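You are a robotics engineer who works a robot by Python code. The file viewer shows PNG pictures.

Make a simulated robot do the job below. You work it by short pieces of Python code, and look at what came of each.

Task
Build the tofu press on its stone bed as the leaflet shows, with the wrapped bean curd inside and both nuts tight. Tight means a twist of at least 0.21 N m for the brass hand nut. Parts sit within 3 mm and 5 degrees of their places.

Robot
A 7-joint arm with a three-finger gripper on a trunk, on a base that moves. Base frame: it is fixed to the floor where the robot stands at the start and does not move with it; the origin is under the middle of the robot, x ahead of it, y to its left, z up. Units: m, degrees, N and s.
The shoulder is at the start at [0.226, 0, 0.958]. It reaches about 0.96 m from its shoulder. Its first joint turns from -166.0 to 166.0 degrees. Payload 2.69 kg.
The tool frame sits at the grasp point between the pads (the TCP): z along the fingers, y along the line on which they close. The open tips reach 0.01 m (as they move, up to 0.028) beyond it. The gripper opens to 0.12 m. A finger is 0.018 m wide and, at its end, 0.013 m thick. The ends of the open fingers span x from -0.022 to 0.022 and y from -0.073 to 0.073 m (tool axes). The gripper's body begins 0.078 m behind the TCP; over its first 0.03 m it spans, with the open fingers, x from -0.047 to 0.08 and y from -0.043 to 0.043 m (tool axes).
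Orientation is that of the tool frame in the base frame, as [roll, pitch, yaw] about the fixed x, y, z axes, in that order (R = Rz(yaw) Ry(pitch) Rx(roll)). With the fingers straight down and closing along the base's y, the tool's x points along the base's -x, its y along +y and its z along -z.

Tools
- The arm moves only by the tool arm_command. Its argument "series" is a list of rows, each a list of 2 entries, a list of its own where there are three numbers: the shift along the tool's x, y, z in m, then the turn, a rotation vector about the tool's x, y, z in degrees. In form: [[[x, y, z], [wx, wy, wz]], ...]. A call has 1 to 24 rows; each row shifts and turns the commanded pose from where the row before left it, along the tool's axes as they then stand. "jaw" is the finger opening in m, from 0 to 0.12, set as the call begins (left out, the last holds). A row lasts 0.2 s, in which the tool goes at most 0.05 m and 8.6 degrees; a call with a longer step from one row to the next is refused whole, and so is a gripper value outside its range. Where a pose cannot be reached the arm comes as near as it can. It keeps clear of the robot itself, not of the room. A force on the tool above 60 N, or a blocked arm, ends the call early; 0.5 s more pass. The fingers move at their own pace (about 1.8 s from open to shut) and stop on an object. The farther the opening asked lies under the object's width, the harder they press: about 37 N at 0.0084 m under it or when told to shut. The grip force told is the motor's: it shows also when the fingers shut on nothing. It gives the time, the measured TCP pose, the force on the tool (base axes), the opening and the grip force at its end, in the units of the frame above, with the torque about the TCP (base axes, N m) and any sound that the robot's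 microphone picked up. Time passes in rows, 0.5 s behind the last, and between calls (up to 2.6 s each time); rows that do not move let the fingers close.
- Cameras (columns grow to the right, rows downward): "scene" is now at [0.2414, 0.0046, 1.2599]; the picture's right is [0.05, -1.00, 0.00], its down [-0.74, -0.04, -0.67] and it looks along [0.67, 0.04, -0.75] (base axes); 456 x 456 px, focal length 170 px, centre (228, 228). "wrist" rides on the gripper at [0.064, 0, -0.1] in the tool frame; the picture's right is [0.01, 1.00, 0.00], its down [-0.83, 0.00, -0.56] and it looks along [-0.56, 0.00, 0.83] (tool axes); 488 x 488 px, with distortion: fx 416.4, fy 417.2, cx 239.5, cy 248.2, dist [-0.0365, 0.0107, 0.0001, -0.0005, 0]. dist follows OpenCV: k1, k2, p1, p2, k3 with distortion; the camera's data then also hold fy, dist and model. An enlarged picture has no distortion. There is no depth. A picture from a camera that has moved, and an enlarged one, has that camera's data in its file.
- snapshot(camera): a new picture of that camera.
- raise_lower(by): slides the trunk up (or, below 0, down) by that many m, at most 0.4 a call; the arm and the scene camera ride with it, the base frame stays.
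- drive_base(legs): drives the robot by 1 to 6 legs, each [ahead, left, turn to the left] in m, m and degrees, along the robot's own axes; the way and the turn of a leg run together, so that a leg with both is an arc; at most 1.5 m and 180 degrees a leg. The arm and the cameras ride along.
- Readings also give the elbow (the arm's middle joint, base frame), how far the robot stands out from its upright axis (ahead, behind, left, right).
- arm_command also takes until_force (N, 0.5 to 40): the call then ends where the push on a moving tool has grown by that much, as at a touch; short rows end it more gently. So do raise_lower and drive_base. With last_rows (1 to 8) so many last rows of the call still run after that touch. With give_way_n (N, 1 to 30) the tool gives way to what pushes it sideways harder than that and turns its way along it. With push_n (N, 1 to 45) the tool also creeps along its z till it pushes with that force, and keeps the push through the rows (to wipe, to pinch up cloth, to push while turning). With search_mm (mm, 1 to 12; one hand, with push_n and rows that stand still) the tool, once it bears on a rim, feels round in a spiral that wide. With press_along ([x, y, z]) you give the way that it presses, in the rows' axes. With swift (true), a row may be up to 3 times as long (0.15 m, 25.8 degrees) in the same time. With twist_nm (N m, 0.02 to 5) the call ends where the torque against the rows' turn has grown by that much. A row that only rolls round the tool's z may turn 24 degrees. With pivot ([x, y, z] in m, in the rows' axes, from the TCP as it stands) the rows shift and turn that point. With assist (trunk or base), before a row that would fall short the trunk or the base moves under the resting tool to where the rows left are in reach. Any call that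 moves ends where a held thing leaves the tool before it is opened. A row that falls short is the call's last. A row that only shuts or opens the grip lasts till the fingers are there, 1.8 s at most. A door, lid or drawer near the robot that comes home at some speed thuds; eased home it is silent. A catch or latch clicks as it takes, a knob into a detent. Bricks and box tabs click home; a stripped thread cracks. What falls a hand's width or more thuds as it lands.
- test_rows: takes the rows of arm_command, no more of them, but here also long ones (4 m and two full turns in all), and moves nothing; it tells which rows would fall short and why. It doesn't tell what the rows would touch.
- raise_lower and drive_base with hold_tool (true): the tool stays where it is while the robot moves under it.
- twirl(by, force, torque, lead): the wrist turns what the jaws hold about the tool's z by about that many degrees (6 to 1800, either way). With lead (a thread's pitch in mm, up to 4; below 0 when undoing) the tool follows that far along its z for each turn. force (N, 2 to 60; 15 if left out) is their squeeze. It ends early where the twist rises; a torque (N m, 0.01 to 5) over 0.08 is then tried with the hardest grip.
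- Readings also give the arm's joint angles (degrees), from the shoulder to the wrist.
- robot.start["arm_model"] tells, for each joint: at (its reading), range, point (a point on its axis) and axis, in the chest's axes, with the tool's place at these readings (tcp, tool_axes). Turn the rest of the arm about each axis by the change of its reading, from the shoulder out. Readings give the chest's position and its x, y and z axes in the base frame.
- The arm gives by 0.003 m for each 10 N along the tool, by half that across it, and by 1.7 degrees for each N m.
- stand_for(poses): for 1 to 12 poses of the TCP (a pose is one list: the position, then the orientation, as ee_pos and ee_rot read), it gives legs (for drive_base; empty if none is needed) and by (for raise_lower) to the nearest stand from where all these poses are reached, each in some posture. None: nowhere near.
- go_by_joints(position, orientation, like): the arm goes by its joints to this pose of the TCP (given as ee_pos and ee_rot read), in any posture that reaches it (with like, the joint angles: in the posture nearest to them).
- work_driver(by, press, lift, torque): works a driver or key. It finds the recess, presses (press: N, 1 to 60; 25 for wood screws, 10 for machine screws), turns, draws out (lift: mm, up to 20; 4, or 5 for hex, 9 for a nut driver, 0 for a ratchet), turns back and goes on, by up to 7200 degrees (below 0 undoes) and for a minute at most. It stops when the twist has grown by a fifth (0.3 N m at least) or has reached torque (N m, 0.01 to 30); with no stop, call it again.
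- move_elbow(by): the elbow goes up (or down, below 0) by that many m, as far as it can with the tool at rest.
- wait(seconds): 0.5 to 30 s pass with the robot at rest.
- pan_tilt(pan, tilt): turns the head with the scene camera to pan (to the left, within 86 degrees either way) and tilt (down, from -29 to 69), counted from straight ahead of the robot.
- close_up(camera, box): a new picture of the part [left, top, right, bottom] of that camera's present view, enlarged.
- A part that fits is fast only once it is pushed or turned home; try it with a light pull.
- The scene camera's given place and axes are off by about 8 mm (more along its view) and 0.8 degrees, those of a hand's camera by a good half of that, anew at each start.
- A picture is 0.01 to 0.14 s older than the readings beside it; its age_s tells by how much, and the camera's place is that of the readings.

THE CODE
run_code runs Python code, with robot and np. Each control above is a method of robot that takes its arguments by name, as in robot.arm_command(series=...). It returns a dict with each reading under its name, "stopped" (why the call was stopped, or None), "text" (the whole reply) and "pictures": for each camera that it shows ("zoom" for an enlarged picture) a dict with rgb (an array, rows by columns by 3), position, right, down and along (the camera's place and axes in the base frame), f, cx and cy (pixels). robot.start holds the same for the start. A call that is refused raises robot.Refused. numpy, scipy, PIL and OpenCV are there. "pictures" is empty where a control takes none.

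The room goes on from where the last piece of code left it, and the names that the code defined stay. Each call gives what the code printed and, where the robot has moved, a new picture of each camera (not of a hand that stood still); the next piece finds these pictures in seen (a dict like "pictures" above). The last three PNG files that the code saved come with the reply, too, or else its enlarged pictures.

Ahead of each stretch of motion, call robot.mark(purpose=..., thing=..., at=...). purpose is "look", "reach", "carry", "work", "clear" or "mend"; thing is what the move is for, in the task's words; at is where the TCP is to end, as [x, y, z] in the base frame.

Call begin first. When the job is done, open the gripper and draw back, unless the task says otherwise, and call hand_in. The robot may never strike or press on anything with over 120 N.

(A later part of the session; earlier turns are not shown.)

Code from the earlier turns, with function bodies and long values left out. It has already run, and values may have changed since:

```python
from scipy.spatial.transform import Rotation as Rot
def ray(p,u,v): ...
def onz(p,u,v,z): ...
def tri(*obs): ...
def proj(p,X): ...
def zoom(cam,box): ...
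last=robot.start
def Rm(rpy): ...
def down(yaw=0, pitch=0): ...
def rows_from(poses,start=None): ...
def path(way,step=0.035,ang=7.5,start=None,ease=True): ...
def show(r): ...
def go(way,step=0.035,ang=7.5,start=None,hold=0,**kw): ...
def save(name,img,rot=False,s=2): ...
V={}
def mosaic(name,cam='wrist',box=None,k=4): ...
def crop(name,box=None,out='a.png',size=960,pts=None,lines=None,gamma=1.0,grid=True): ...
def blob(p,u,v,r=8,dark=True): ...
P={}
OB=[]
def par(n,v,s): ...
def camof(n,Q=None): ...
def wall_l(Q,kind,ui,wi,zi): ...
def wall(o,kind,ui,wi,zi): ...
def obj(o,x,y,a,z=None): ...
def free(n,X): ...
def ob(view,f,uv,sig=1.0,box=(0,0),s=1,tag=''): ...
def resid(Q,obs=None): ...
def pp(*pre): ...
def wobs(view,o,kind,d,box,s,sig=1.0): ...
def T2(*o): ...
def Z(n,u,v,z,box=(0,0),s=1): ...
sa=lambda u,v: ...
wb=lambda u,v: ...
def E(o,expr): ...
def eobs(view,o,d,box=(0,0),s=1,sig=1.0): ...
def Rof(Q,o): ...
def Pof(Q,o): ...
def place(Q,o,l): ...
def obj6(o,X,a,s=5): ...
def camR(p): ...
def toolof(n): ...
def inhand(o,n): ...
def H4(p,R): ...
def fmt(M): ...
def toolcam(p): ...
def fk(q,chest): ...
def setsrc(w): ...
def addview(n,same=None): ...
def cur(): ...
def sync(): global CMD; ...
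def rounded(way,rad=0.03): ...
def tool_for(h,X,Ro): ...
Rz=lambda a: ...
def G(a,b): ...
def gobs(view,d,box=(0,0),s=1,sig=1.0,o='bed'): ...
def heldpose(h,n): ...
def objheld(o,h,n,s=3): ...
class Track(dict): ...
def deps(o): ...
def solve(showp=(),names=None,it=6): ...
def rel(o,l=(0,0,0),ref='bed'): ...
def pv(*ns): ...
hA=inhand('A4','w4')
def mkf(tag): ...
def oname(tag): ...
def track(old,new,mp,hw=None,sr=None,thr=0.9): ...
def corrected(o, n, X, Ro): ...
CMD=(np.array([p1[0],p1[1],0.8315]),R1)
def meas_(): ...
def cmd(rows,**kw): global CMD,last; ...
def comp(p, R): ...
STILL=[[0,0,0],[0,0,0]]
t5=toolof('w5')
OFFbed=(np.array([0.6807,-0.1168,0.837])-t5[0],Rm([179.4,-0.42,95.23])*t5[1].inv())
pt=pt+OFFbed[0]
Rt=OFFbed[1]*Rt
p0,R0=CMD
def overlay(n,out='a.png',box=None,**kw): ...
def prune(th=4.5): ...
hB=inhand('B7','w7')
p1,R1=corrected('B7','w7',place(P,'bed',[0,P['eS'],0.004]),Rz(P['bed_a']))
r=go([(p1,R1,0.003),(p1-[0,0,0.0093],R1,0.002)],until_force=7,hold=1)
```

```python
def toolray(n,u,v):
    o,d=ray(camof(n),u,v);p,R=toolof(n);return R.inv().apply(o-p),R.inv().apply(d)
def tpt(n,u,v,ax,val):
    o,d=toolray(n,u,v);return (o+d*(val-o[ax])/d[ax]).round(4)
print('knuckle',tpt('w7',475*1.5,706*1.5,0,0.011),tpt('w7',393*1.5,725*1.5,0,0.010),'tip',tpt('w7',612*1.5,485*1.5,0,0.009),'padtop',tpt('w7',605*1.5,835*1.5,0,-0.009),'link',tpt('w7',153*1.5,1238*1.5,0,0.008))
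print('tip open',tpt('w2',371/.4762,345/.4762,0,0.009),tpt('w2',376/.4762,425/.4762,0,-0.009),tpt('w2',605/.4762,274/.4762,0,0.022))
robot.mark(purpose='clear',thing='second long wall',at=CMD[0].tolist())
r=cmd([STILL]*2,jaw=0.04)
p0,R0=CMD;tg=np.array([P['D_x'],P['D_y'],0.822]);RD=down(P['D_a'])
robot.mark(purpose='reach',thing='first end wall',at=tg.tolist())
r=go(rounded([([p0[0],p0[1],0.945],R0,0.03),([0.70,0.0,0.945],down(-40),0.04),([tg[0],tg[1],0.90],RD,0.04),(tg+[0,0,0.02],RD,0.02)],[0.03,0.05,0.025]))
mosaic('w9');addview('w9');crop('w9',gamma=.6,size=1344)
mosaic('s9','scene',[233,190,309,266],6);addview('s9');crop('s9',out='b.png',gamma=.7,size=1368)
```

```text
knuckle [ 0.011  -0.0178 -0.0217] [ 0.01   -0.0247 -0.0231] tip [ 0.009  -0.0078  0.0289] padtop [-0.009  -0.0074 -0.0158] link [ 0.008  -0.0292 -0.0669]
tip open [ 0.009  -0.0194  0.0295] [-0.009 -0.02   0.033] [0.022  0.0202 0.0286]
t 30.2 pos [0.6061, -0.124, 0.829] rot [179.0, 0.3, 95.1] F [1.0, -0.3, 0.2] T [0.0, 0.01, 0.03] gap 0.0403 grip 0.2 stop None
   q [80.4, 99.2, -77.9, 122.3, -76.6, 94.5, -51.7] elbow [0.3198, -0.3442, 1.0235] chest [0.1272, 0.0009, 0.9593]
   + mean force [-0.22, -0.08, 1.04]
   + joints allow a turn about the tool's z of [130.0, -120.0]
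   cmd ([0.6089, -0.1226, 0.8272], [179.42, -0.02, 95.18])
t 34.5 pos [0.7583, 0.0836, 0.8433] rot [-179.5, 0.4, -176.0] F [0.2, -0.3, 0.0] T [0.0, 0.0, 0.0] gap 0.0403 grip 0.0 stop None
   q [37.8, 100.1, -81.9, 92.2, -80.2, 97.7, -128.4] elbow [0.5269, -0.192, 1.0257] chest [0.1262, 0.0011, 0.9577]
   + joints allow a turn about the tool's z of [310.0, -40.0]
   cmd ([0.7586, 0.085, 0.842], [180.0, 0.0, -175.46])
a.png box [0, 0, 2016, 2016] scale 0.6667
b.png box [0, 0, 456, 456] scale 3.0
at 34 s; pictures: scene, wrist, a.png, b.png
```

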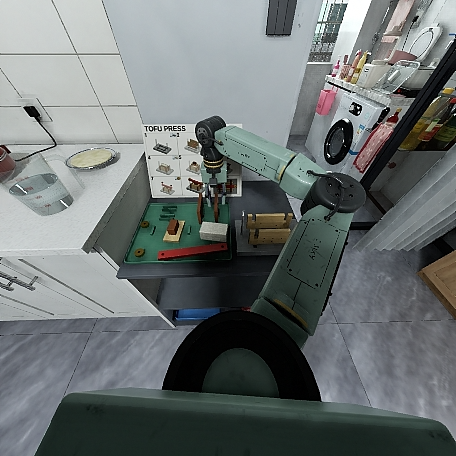

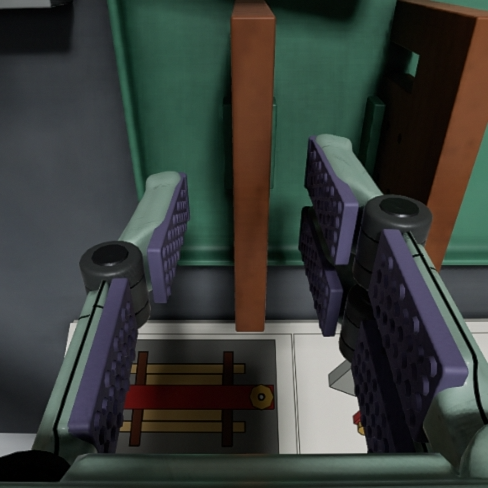

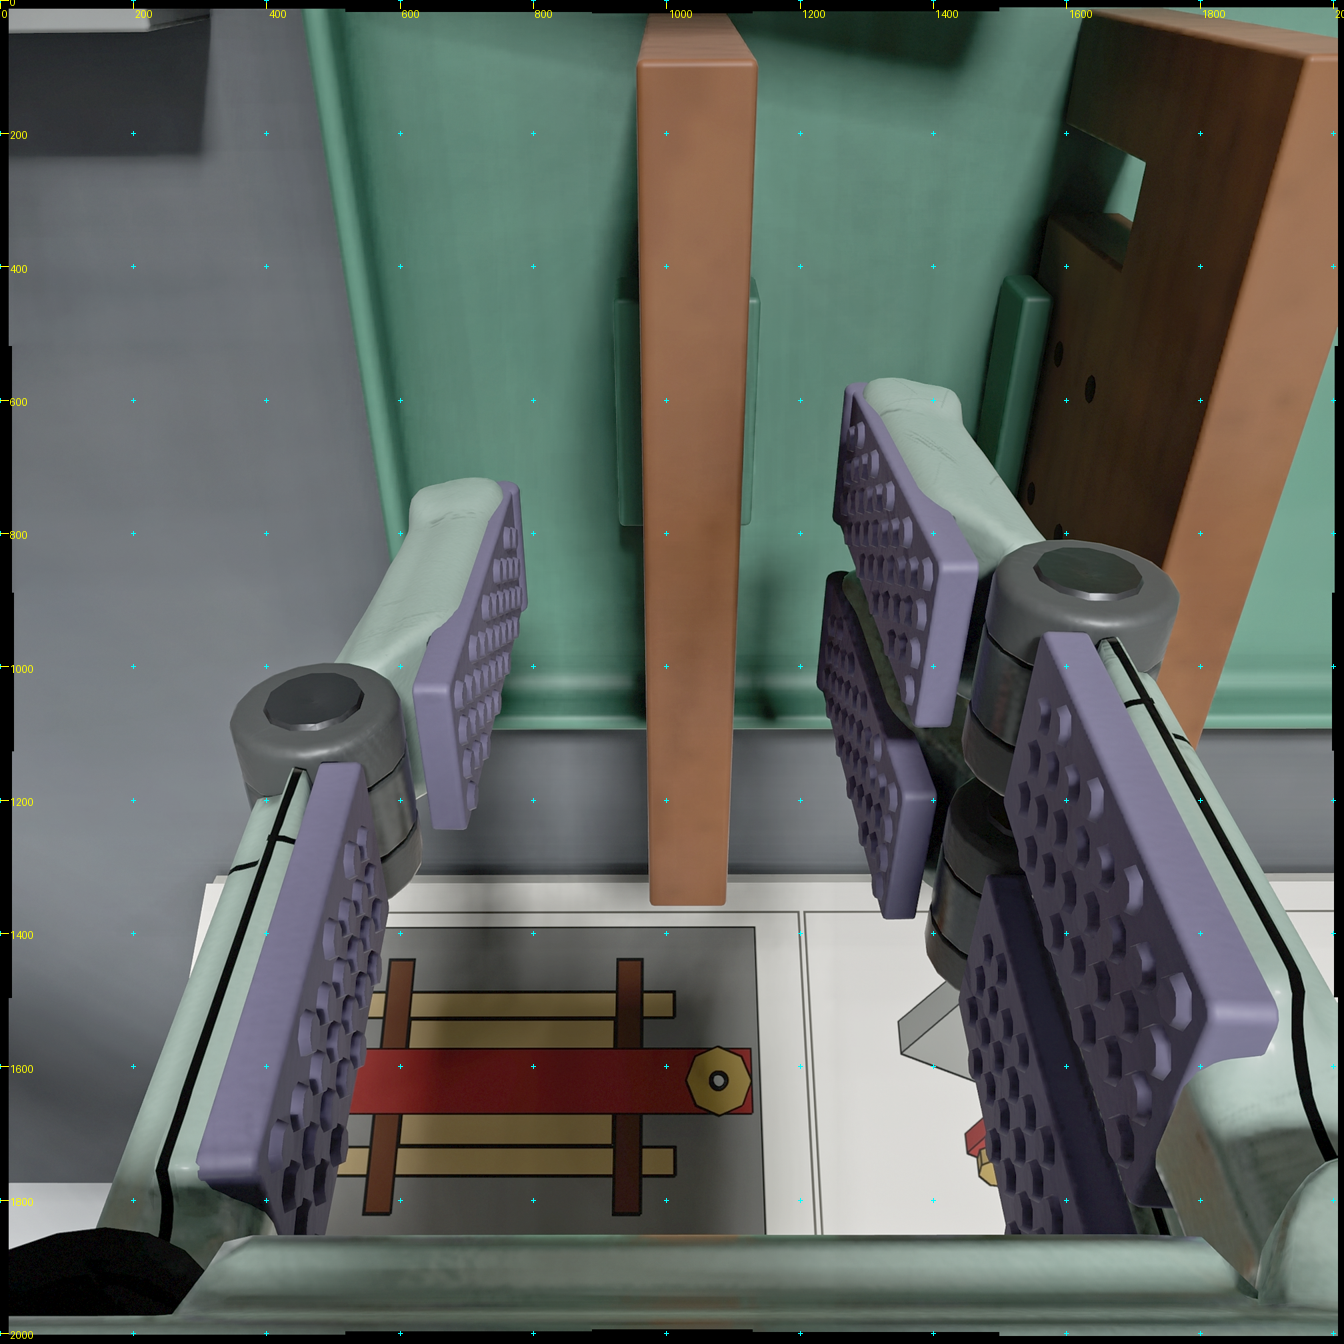

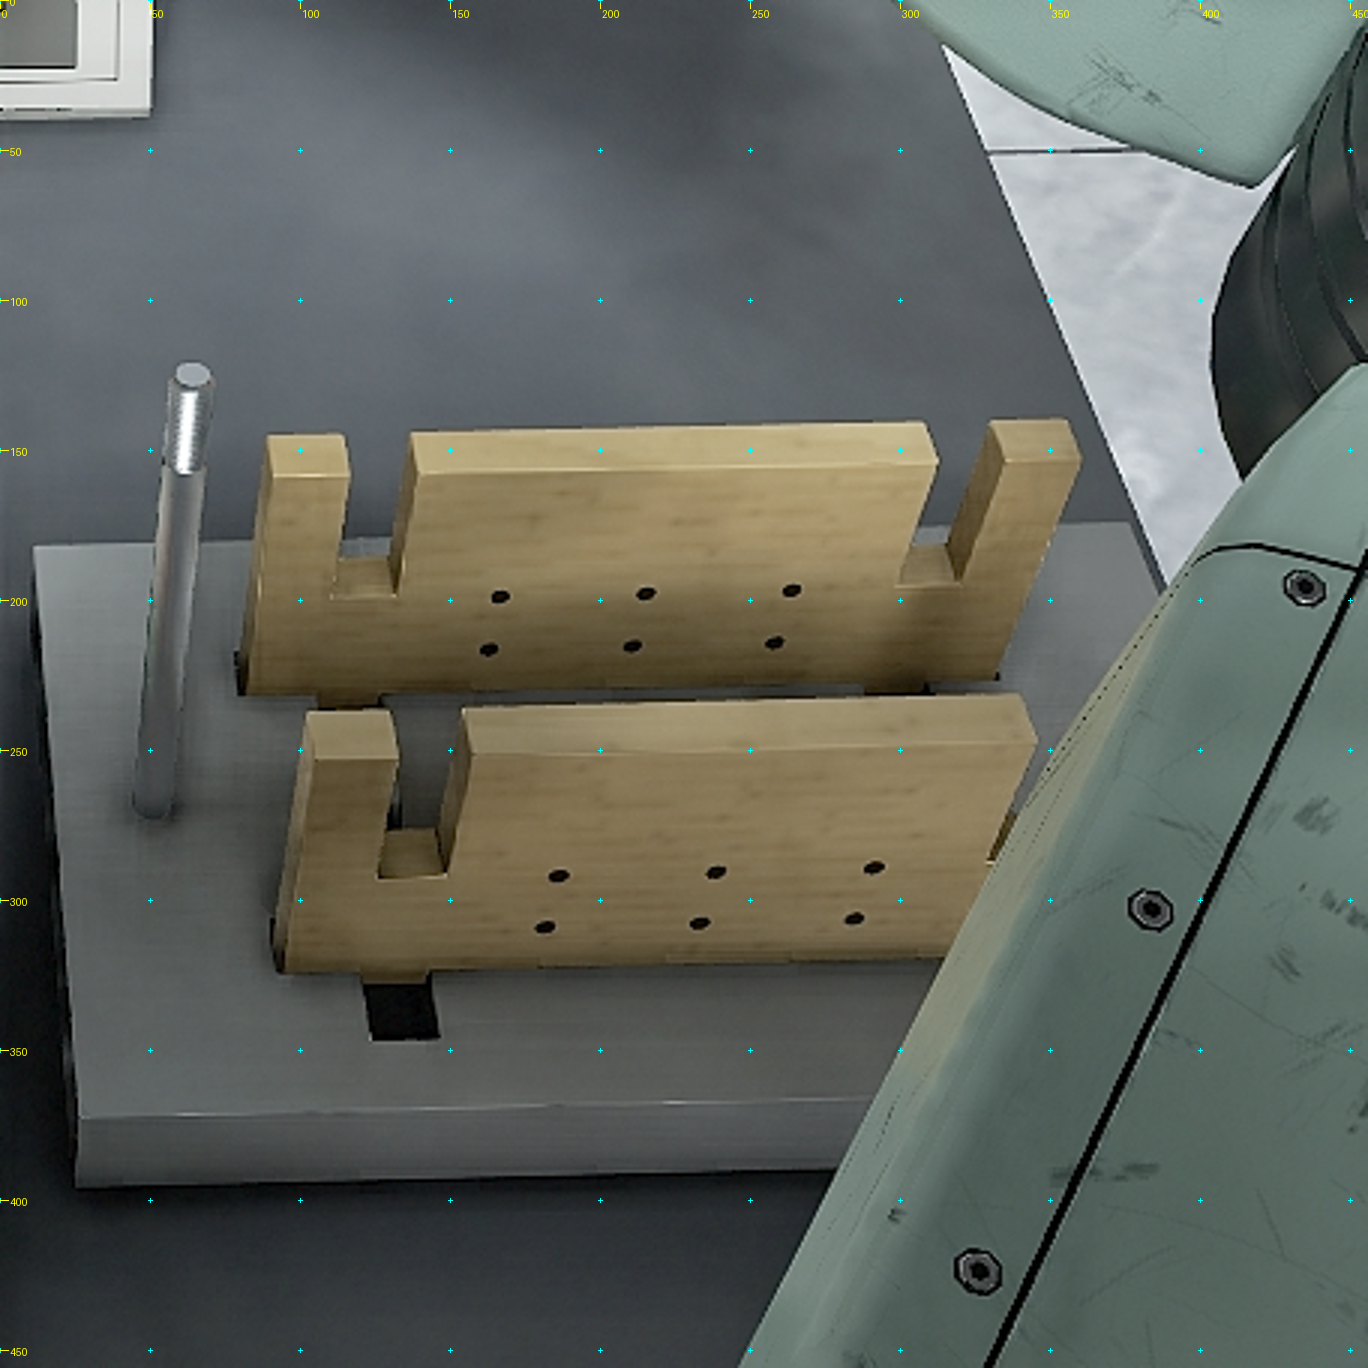

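```python
print(V['s8']['position'],V['s8']['along'],V['s9']['position'],V['s9']['along'],last['robot x, y, heading'])
def addview(n,same=None):
    p=V[n];p['pk']=same or n
    if p['cam']=='wrist':
        p.setdefault('raw',H4(p['position'],Rot.from_matrix(camR(p))));p.setdefault('q',last['joint angles']);p.setdefault('chest',np.array(last['chest position']));setsrc([1,1,1])
    if same is None:
        for a in 'xyz': par(n+'_t'+a,0,0.0007);par(n+'_r'+a,0,0.12)
addview('s9');track('s4','s9',{'bed':'bed'})
obj6('Bf',place(P,'bed',[0,P['eS'],-0.005]),P['bed_a'],0.15)
wobs('s9','Bf','l',{(3,-1,2):(306,712),(2,-1,2):(391,710),(3,1,2):(312,759),(2,1,2):(399,758),(1,-1,2):(461,709),(1,1,2):(469,756),(-1,-1,2):(1017,694),(-1,1,2):(1037,742),(2,1,1):(379,879),(1,1,1):(445,877)},(0,0),3,.6)
wobs('s9','Af','l',{(3,-1,2):(266,435),(2,-1,2):(345,434),(3,1,2):(270,476),(2,1,2):(351,475),(1,-1,2):(410,433),(1,1,2):(417,474),(-1,-1,2):(924,421),(-1,1,2):(940,462),(-2,-1,2):(990,420),(-2,1,2):(1004,461),(-3,-1,2):(1067,418),(-3,1,2):(1083,460),(2,1,1):(331,599),(1,1,1):(395,597),(-1,1,1):(898,586),(-2,1,1):(962,584)},(0,0),3,.6)
wobs('w9','D','e',{(-3,-1,2):(637,61),(-3,1,2):(758,59),(3,-1,2):(650,906),(3,1,2):(727,906)},(0,0),2/3,1.5)
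wobs('w9','C','e',{(-3,-1,2):(1305,56),(-2,-1,1):(1146,162),(-1,-1,1):(1123,270),(-2,-1,0):(1065,123)},(0,0),2/3,2)
solve(['wrist_','D_']);rel('Bf',(0,P['eS'],0));rel('Af',(0,-P['eS'],0));pv('w9')
def compv(n,p,R):
    m=toolof(n);return np.array(p)+CMD[0]-m[0],CMD[1]*m[1].inv()*R
tg=np.array([P['D_x'],P['D_y'],0.822]);RD=down(P['D_a'])
r=go([compv('w9',tg,RD)],step=0.012)
r=cmd([STILL]*3,jaw=0.0)
mosaic('w10');addview('w10');crop('w10',gamma=.6,size=1344)
mosaic('s10','scene',[175,165,251,241],6);addview('s10');crop('s10',out='b.png',gamma=.7,size=1368)
```

```text
[0.2412 0.0046 1.2601] [ 0.6651  0.0356 -0.7459] [0.2415 0.0047 1.2592] [ 0.6649  0.0356 -0.7461] [-0.0018, -0.0025, -0.0]
tracked s4 s9 4 of 31
rms 0.6 bad []
wrist_tx=-0.0023(0.0004)  wrist_rx=-0.2001(0.0509)  wrist_ty=-0.0025(0.0016)  wrist_ry=-0.0519(0.0730)  wrist_tz=-0.0022(0.0024)  wrist_rz=0.2381(0.0840)  wrist_f=1.0017(0.0011)
D_x=0.7583(0.0005)  D_y=0.0855(0.0005)  D_a=4.5564(0.1149)
Bf rel mm [-0.02 -0.97 -6.27] deg [0.05 0.03 0.13]
Af rel mm [-0.14  0.12 -4.79] deg [ 0.05 -0.01  0.02]
w9 [-0.43, -0.36, 0.2] [0.1, -0.0, 0.03] ([0.7567, 0.0835, 0.8437], [-179.47, 0.31, -175.93])
t 35.6 pos [0.758, 0.0863, 0.8218] rot [-179.9, 0.1, -175.4] F [-0.3, -0.7, -0.5] T [0.02, 0.0, 0.01] gap 0.0403 grip 0.1 stop None
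   q [37.8, 98.3, -83.4, 92.6, -81.4, 96.2, -128.8] elbow [0.5309, -0.1917, 1.012] chest [0.1261, 0.0011, 0.9577]
   + joints allow a turn about the tool's z of [310.0, -40.0]
   cmd ([0.7602, 0.0869, 0.8203], [179.46, -0.3, -174.97])
t 37.1 pos [0.758, 0.0863, 0.8218] rot [-179.9, 0.1, -175.4] F [0.0, 0.2, 0.1] T [0.01, -0.03, -0.02] gap 0.012 grip 36.9 stop None
   q [37.8, 98.3, -83.4, 92.6, -81.4, 96.2, -128.8] elbow [0.5309, -0.1917, 1.012] chest [0.1261, 0.0011, 0.9577]
   + mean force [-0.09, 0.12, 0.03]
   + joints allow a turn about the tool's z of [310.0, -40.0]
   cmd ([0.7602, 0.0869, 0.8203], [179.46, -0.3, -174.97])
a.png box [0, 0, 2016, 2016] scale 0.6667
b.png box [0, 0, 456, 456] scale 3.0
at 37 s; pictures: scene, wrist, a.png, b.png
```

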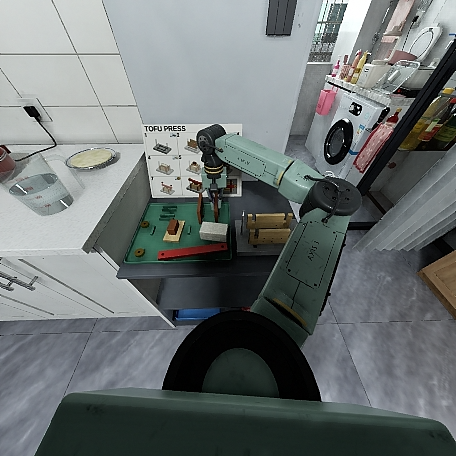

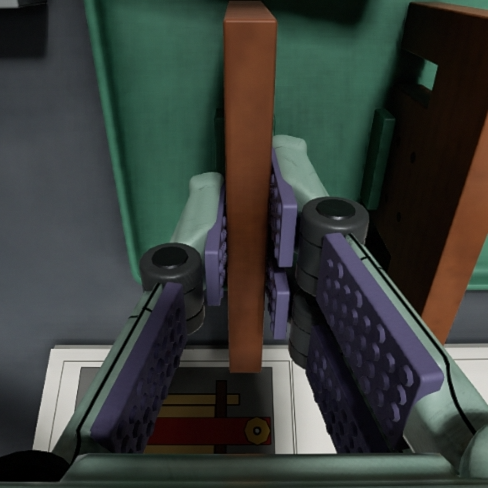

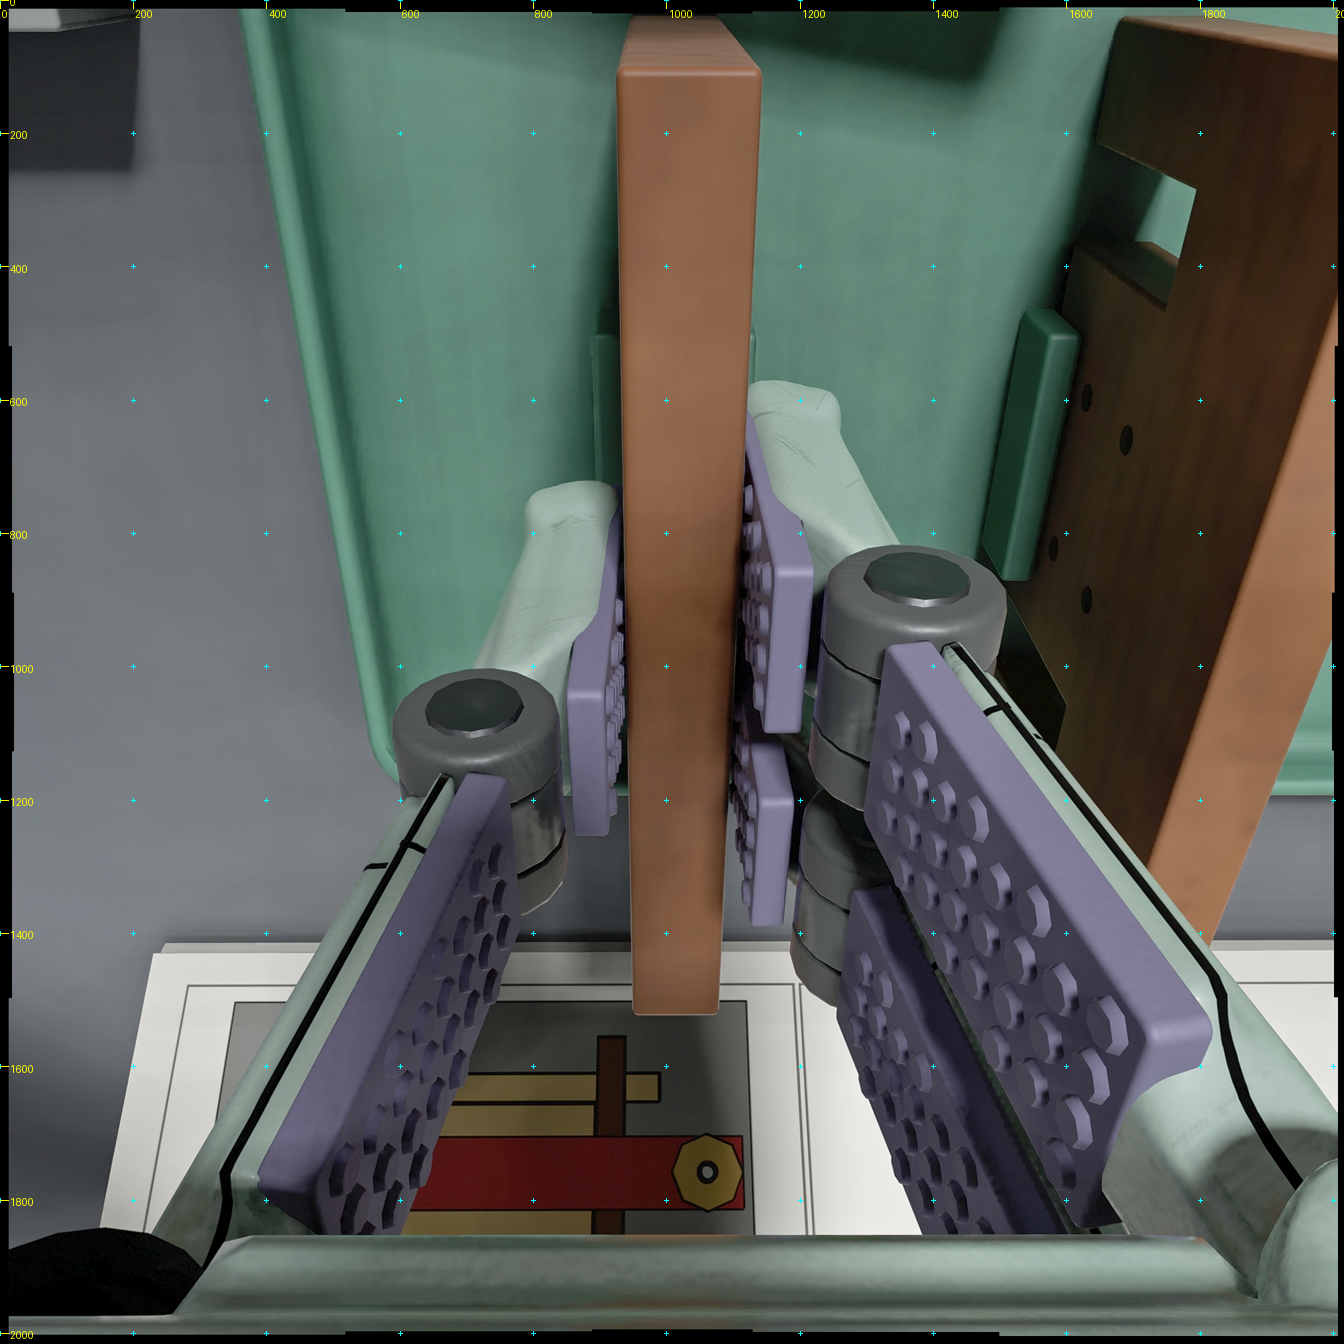

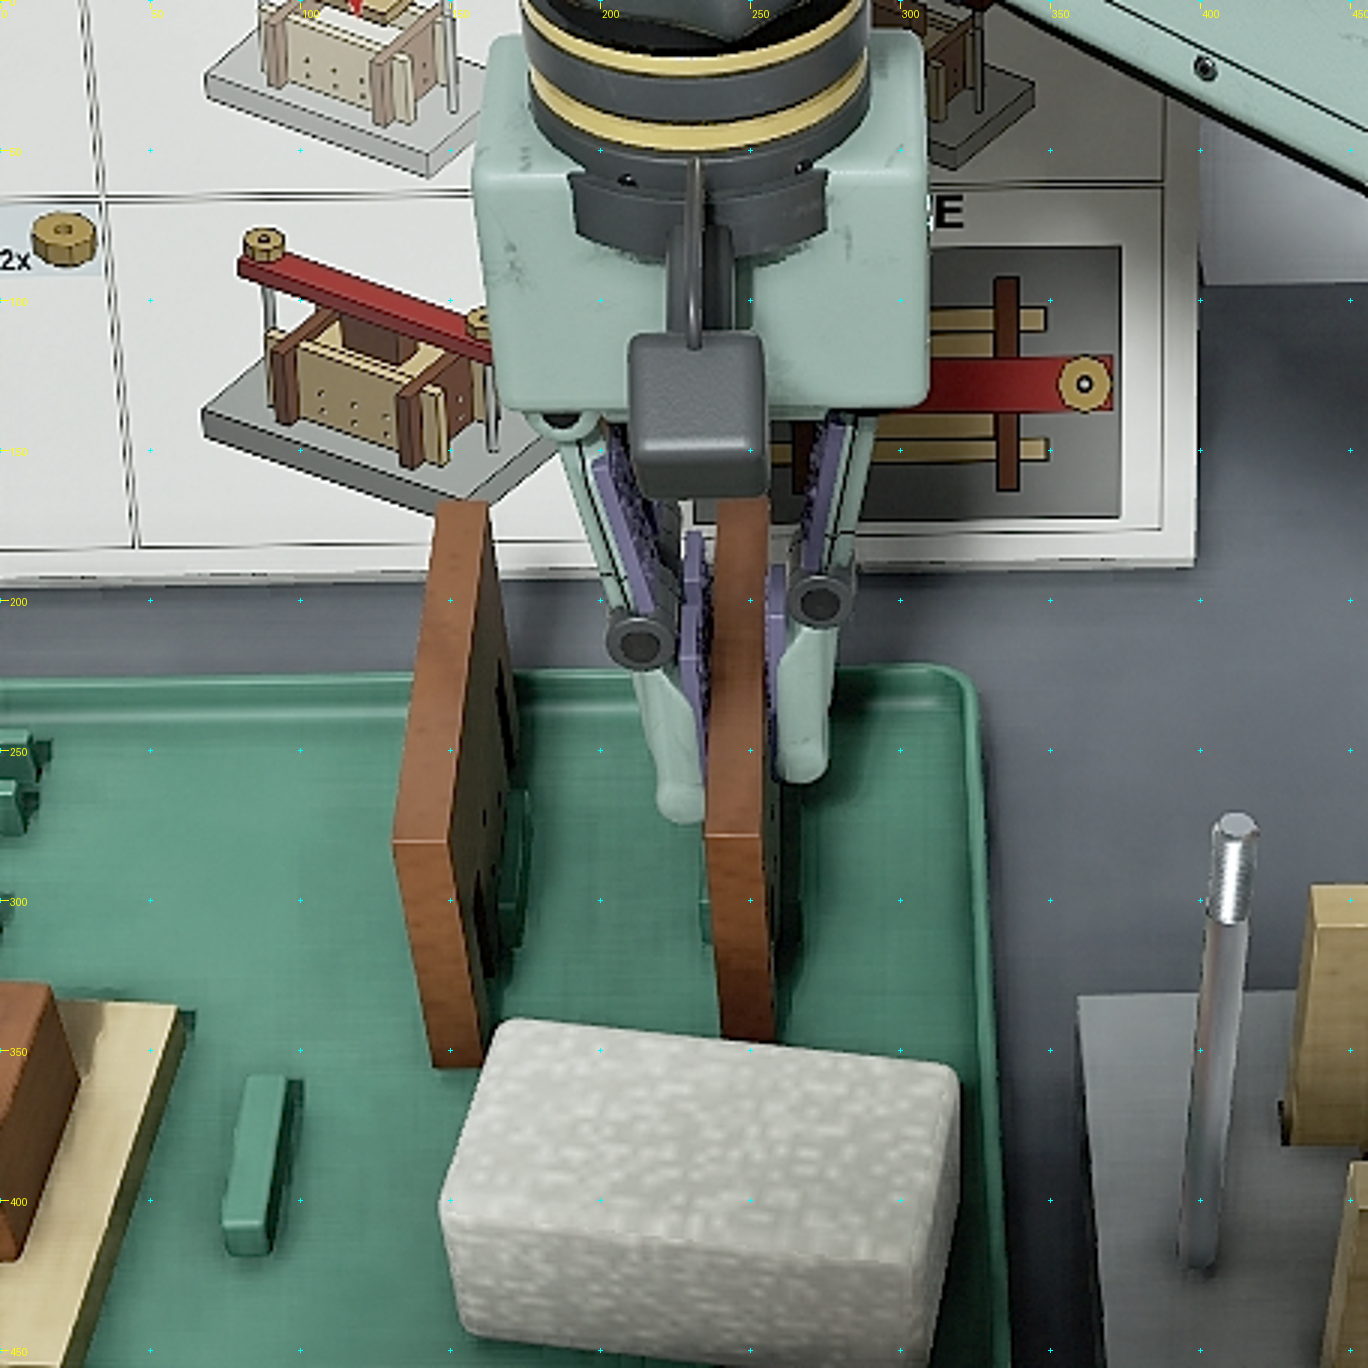

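```python
obj6('D10',Pof(P,'D'),P['D_a']);par('D10_z',P['tray_z'],0.003)
wobs('w10','D10','e',{(-3,-1,2):(616,69),(-3,1,2):(763,68),(3,-1,2):(632,1016),(3,1,2):(719,1015),(-3,-1,0):(631,15),(-3,1,0):(716,15)},(0,0),2/3,1.5)
wobs('w10','C','e',{(-3,-1,0):(1121,17),(-2,-1,1):(1197,188),(-1,-1,1):(1167,311),(-2,-1,0):(1096,142),(-1,-1,0):(1077,243)},(0,0),2/3,2)
wobs('s10','D10','e',{(-3,1,2):(703,835),(-3,-1,2):(760,834)},(0,0),3,.6)
wobs('s10','C','e',{(-3,1,2):(391,842),(-3,-1,2):(447,841),(3,1,2):(436,502),(3,-1,2):(486,501),(-3,1,0):(432,1068),(-3,-1,0):(482,1067)},(0,0),3,.6)
eobs('s10','D10',[('(-eL/2,T/2,0),(-eL/2,T/2,H)',(722,1035)),('(-eL/2,T/2,H),(eL/2,T/2,H)',(718,502))],s=3,sig=.6)
eobs('s10','bed',{'rS,0,rH':(1237,824),G('+3','-3'):(1078,996)},s=3,sig=.6)
solve(['D10_']);hD=inhand('D10','w10')
pt,Rt=tool_for(hD,place(P,'bed',[-P['lS'],0,0.064+0.008]),Rz(P['bed_a']-90))
robot.mark(purpose='carry',thing='first end wall',at=(pt-[0,0,0.077]).tolist())
pt=pt+OFFbed[0];Rt=OFFbed[1]*Rt;p0,R0=CMD
way=rounded([([p0[0],p0[1],0.935],R0,0.025),([0.735,0.02,0.985],Rt,0.04),([pt[0],pt[1],0.985],Rt,0.04),(pt,Rt,0.02)],[0.03,0.04,0.035])
tr=robot.test_rows(series=rows_from(path(way)))['text'];print(tr);assert 'every row' in tr
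r=go(way,hold=1)
mosaic('w11');addview('w11');mosaic('s11','scene',[235,180,321,266],6);addview('s11')
crop('w11',gamma=.6,size=1344);crop('s11',out='b.png',gamma=.7,size=1290)
```

```text
rms 0.61 bad []
D10_x=0.7580(0.0005)  D10_y=0.0849(0.0005)  D10_a=4.4969(0.1419)  D10_z=0.7506(0.0021)  D10_ru=-0.4626(0.1446)  D10_rw=0.0764(0.1293)
D10 in hand [-0.0004 -0.0004  0.0715] axes [[-1.0, -0.0005, 0.0013], [-0.0005, 1.0, 0.0068], [-0.0013, 0.0068, -1.0]]
every row is in reach
t 40.7 pos [0.6455, -0.1774, 0.9129] rot [179.4, 0.1, -175.4] F [0.1, 0.1, -0.1] T [0.01, 0.0, -0.02] gap 0.012 grip 36.5 stop None
   q [77.7, 103.1, -71.5, 104.9, -71.7, 103.6, -153.0] elbow [0.3355, -0.3354, 1.0519] chest [0.1261, -0.0014, 0.959]
   + joints allow a turn about the tool's z of [90.0, -20.0]
   cmd ([0.6497, -0.178, 0.911], [179.15, -0.38, -175.01])
a.png box [0, 0, 2016, 2016] scale 0.6667
b.png box [0, 0, 516, 516] scale 2.5
at 41 s; pictures: scene, wrist, a.png, b.png
```

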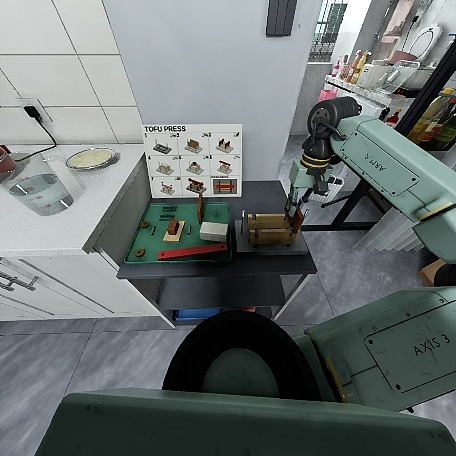

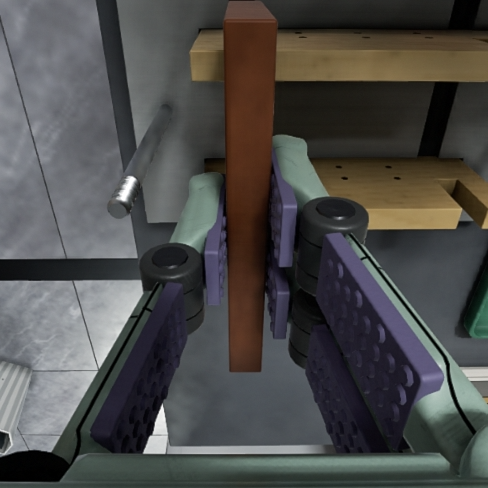

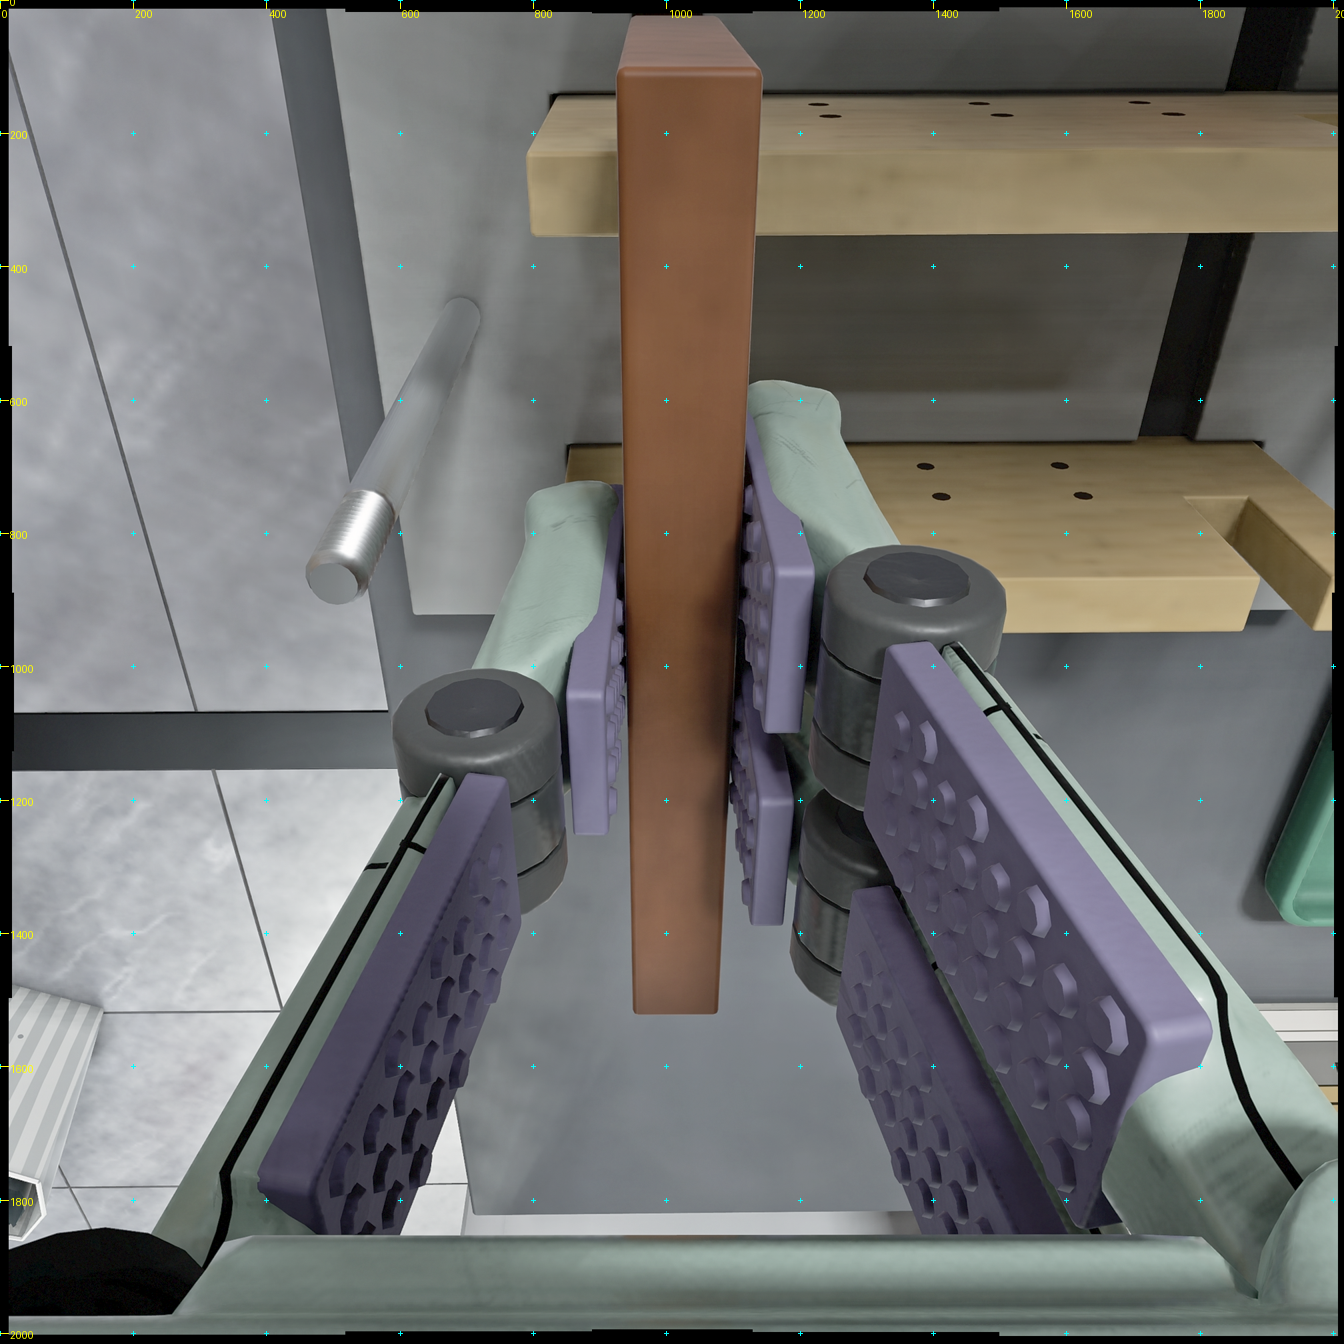

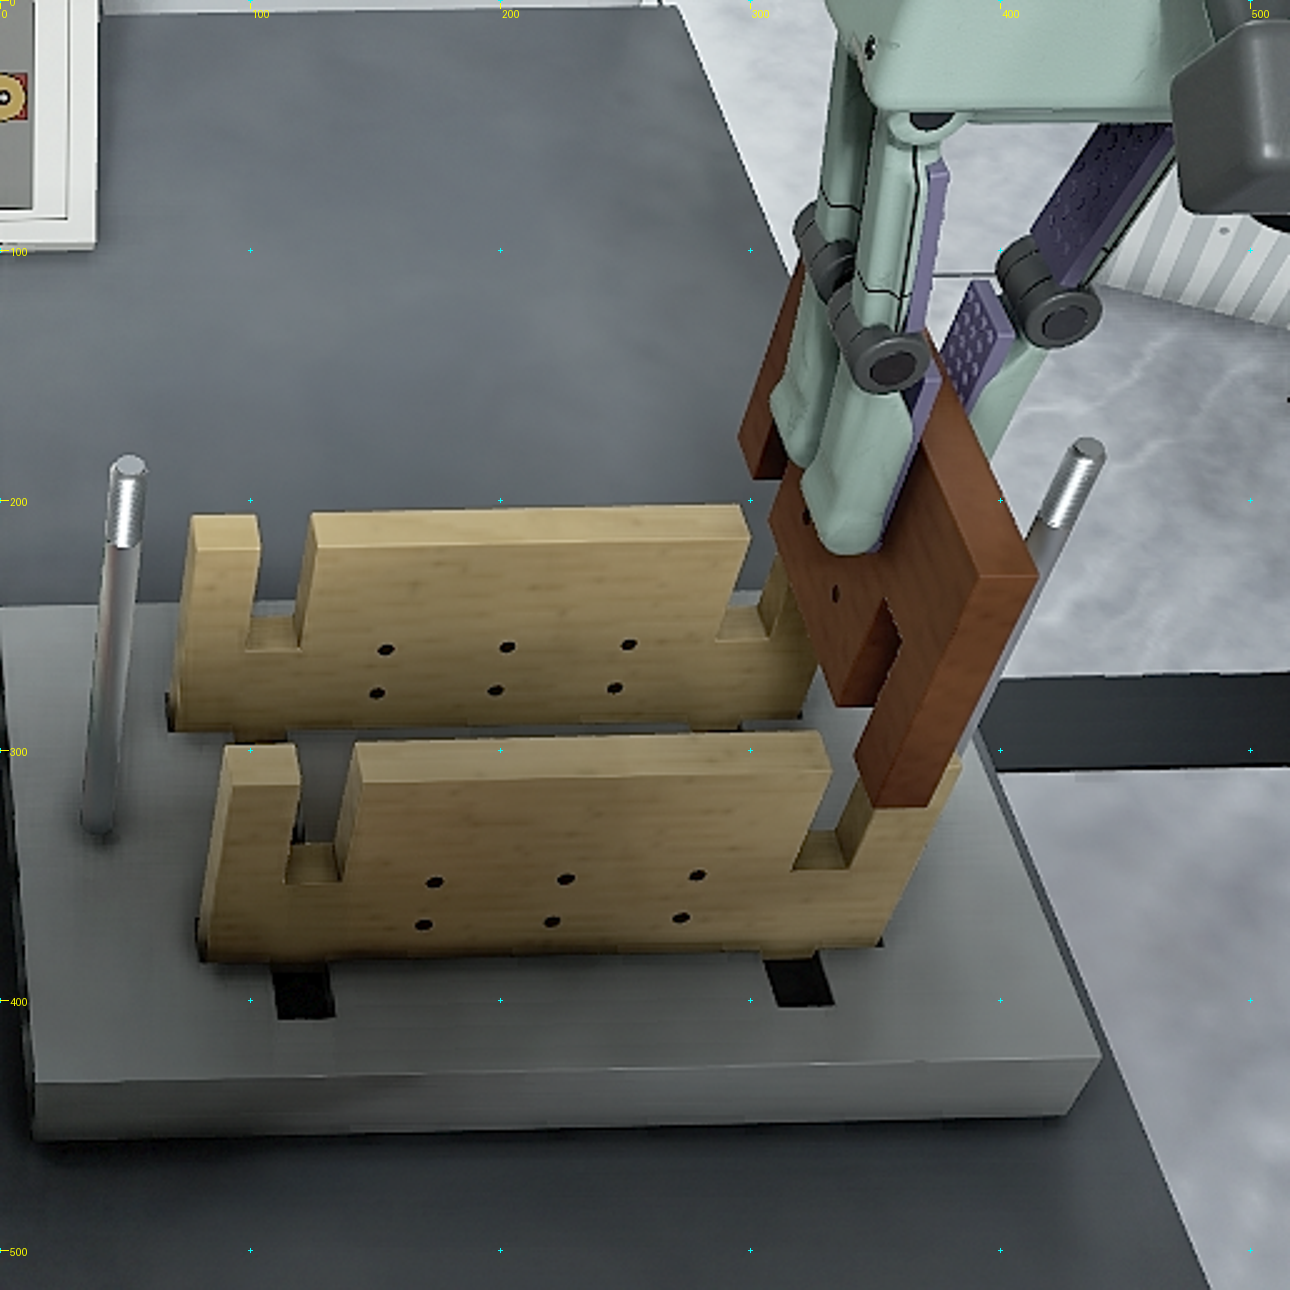

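```python
for p in V.values():
    if 'chest' in p: p['chest']=np.array([0.1272,0.0009,0.959])
setsrc([1,1,1])
def meas_():
    ch=np.array(last['chest position']);ch=np.where(np.abs(ch-[0.1272,0.0009,0.959])<0.004,[0.1272,0.0009,0.959],ch)
    M=fk(last['joint angles'],ch-0.001)
    return ((np.array(last['ee_pos'])+M[:3,3])/2,Rot.concatenate([Rm(last['ee_rot']),Rot.from_matrix(M[:3,:3])]).mean())
_av=addview
def addview(n,same=None):
    ch=np.array(last['chest position']);V[n].setdefault('chest',np.where(np.abs(ch-[0.1272,0.0009,0.959])<0.004,[0.1272,0.0009,0.959],ch));_av(n,same)
par('hu',0.03,0.01);par('h1',0.018,0.01);par('h2',0.032,0.01)
def holes(n,o,which,r):
    for i,j in which:
        e='%d*hu,T/2,h%d'%(i,j);q=proj(camof(n),E(o,e)(P))[0]
        q=blob(V[n],*q,r);q=blob(V[n],*q,r);eobs(n,o,{e:q},sig=1.0 if V[n]['cam']=='wrist' else .35)
objheld('D11',hD,'w11');track('w10','w11',{'D10':'D11'},thr=2)
wobs('w11','D11','e',{(-3,-1,2):(616,69),(-3,1,2):(764,68),(3,-1,2):(633,1015),(3,1,2):(719,1014),(-3,-1,0):(631,16),(-3,1,0):(718,15)},(0,0),2/3,1.5)
wobs('w11','Bf','l',{(-3,1,2):(526,152),(-3,-1,2):(531,236)},(0,0),2/3,1.5)
eobs('w11','Bf',[('(0,-T/2,H),(.05,-T/2,H)',(1330,232)),('(0,T/2,H),(.05,T/2,H)',(1330,148)),('-hu,T/2,h1',(818.5,104.5)),('0,T/2,h1',(979,103.5)),('hu,T/2,h1',(1139.5,102.5)),('-hu,T/2,h2',(830.5,116)),('0,T/2,h2',(1002,115)),('hu,T/2,h2',(1173.5,114))],s=2/3,sig=1.5)
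wobs('w11','Af','l',{(1,1,1):(1184,497),(2,1,1):(1249,497),(1,1,2):(1260,576),(1,-1,2):(1242,631),(2,-1,2):(1313,630)},(0,0),2/3,1.5)
eobs('w11','Af',[('0,T/2,h1',(925.5,466.5)),('hu,T/2,h1',(1059.5,465.5)),('0,T/2,h2',(941.5,496.5)),('hu,T/2,h2',(1083,496))],s=2/3,sig=1.5)
eobs('w11','bed',{'-rS,0,rH':(333,583),'-rS,0,0':(461,315),G('-3','-3'):(414,614),G('+0','-0'):(1137,441)},s=2/3,sig=1.5)
wobs('s11','D11','e',{(-3,1,2):(979,577),(-3,-1,2):(1041,575),(-3,1,0):(874,807),(-3,-1,0):(927,806),(-2,1,0):(854,755),(-1,1,0):(837,706),(-1,1,1):(885,596),(-2,1,1):(903,641),(1,1,0):(768,520),(2,1,0):(753,479),(3,1,0):(737,436)},(0,0),2.5,.6)
wobs('s11','Bf','l',{(3,-1,2):(225,745),(2,-1,2):(295,744),(3,1,2):(230,785),(2,1,2):(302,784),(1,-1,2):(354,742),(1,1,2):(360,783),(-1,-1,2):(817,730),(-1,1,2):(833,770),(2,1,1):(285,884),(1,1,1):(341,882),(-1,1,1):(792,870),(-2,1,1):(848,868),(-3,1,2):(963,766)},(0,0),2.5,.6)
wobs('s11','Af','l',{(3,-1,2):(191,516),(2,-1,2):(257,515),(1,-1,2):(311,513),(-1,-1,2):(740,504),(-1,1,2):(752,538),(-1,1,1):(717,640),(-2,1,1):(770,639)},(0,0),2.5,.6)
gobs('s11',{'+3+3':(35,1083),'-3+3':(1102,1056),'+1+2':(278,1020),'+0+2':(337,1018),'-0+2':(777,1007),'-1+2':(836,1005)},s=2.5,sig=.6)
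eobs('s11','bed',{'rS,0,rH':(129,465),'-rS,0,rH':(1089,447)},s=2.5,sig=.6)
solve(['hu','h1','h2'])
SIX=[(i,j) for i in (-1,0,1) for j in (1,2)]
for n in ('s9','s11'):
    for o in ('Af','Bf'): holes(n,o,SIX,6)
solve(['hu','h1','h2','rH','rS']);hD=inhand('D11','w11');rel('D11',(-P['lS'],0,0.064));rel('Bf',(0,P['eS'],0));rel('Af',(0,-P['eS'],0));pv('w11')
```

```text
tracked w10 w11 0 of 6
rms 0.61 bad []
hu=0.0300(0.0001)
h1=0.0173(0.0004)
h2=0.0333(0.0003)
rms 0.6 bad []
hu=0.0300(0.0001)
h1=0.0171(0.0002)
h2=0.0331(0.0002)
rH=0.1195(0.0002)
rS=0.1020(0.0001)
D11 in hand [-0.0003 -0.0001  0.0717] axes [[-1.0, -0.0002, 0.0007], [-0.0002, 1.0, 0.0055], [-0.0007, 0.0055, -1.0]]
D11 rel mm [-0.27  1.7   8.92] deg [ 1.700e-01 -4.000e-02 -9.007e+01]
Bf rel mm [ 0.14  0.1  -4.93] deg [0.13 0.1  0.18]
Af rel mm [-0.23  0.   -4.88] deg [-0.03  0.02  0.04]
w11 [-0.3, 0.17, -0.12] [-0.0, -0.04, -0.01] ([0.6454, -0.1783, 0.9135], [179.52, 0.08, -175.4])
at 41 s; pictures: none, as the robot has not moved
```

```python
p1,R1=corrected('D11','w11',place(P,'bed',[-P['lS'],0,0.068]),Rz(P['bed_a']-90))
r=go([(p1,R1,0.003),(p1-[0,0,0.010],R1,0.003),(p1-[0,0,0.035],R1,0.005)],until_force=5,hold=1)
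mosaic('w12');addview('w12');mosaic('s12','scene',[235,180,321,266],6);addview('s12')
objheld('D12',hD,'w12');mp={'bed':'bed','Af':'Af','Bf':'Bf','D11':'D12'}
track('w11','w12',mp);track('s11','s12',mp,thr=.85);solve();prune();solve();inhand('D12','w12');rel('D12',(-P['lS'],0,0));rel('Bf',(0,P['eS'],0))
overlay('w12',gamma=.6);overlay('s12','b.png',gamma=.7)
```

```text
t 43.6 pos [0.6477, -0.1779, 0.8712] rot [179.4, 0.1, -175.4] F [-0.2, 0.8, -0.1] T [0.02, 0.0, 0.0] gap 0.012 grip 36.9 stop None
   q [78.1, 100.1, -74.9, 107.5, -75.2, 100.7, -152.5] elbow [0.332, -0.3406, 1.0294] chest [0.126, -0.0014, 0.959]
   + joints allow a turn about the tool's z of [130.0, -20.0]
   cmd ([0.6514, -0.1773, 0.8711], [179.31, -0.42, -174.93])
tracked w11 w12 12 of 27
tracked s11 s12 35 of 51
rms 0.67 bad [('w12', 'bed:-rS,0,rH', [-5.5, 0.7]), ('w12', 'bed:-rS,0,0', [5.1, -4.5]), ('s12', 'Bf(-3, 1, 2)', [1.8, 6.0])]
pruned 3
rms 0.6 bad []
D12 in hand [-0.0005  0.0005  0.0718] axes [[-1.0, -0.0004, -0.0009], [-0.0004, 1.0, -0.0017], [0.0009, -0.0017, -1.0]]
D12 rel mm [ 0.34 -0.47 32.78] deg [  0.59  -0.19 -90.05]
Bf rel mm [ 0.04  0.08 -4.99] deg [0.14 0.12 0.17]
a.png box [0, 0, 2016, 2016] scale 0.4762
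b.png box [0, 0, 516, 516] scale 1.8605
at 44 s; pictures: scene, wrist, a.png, b.png
```

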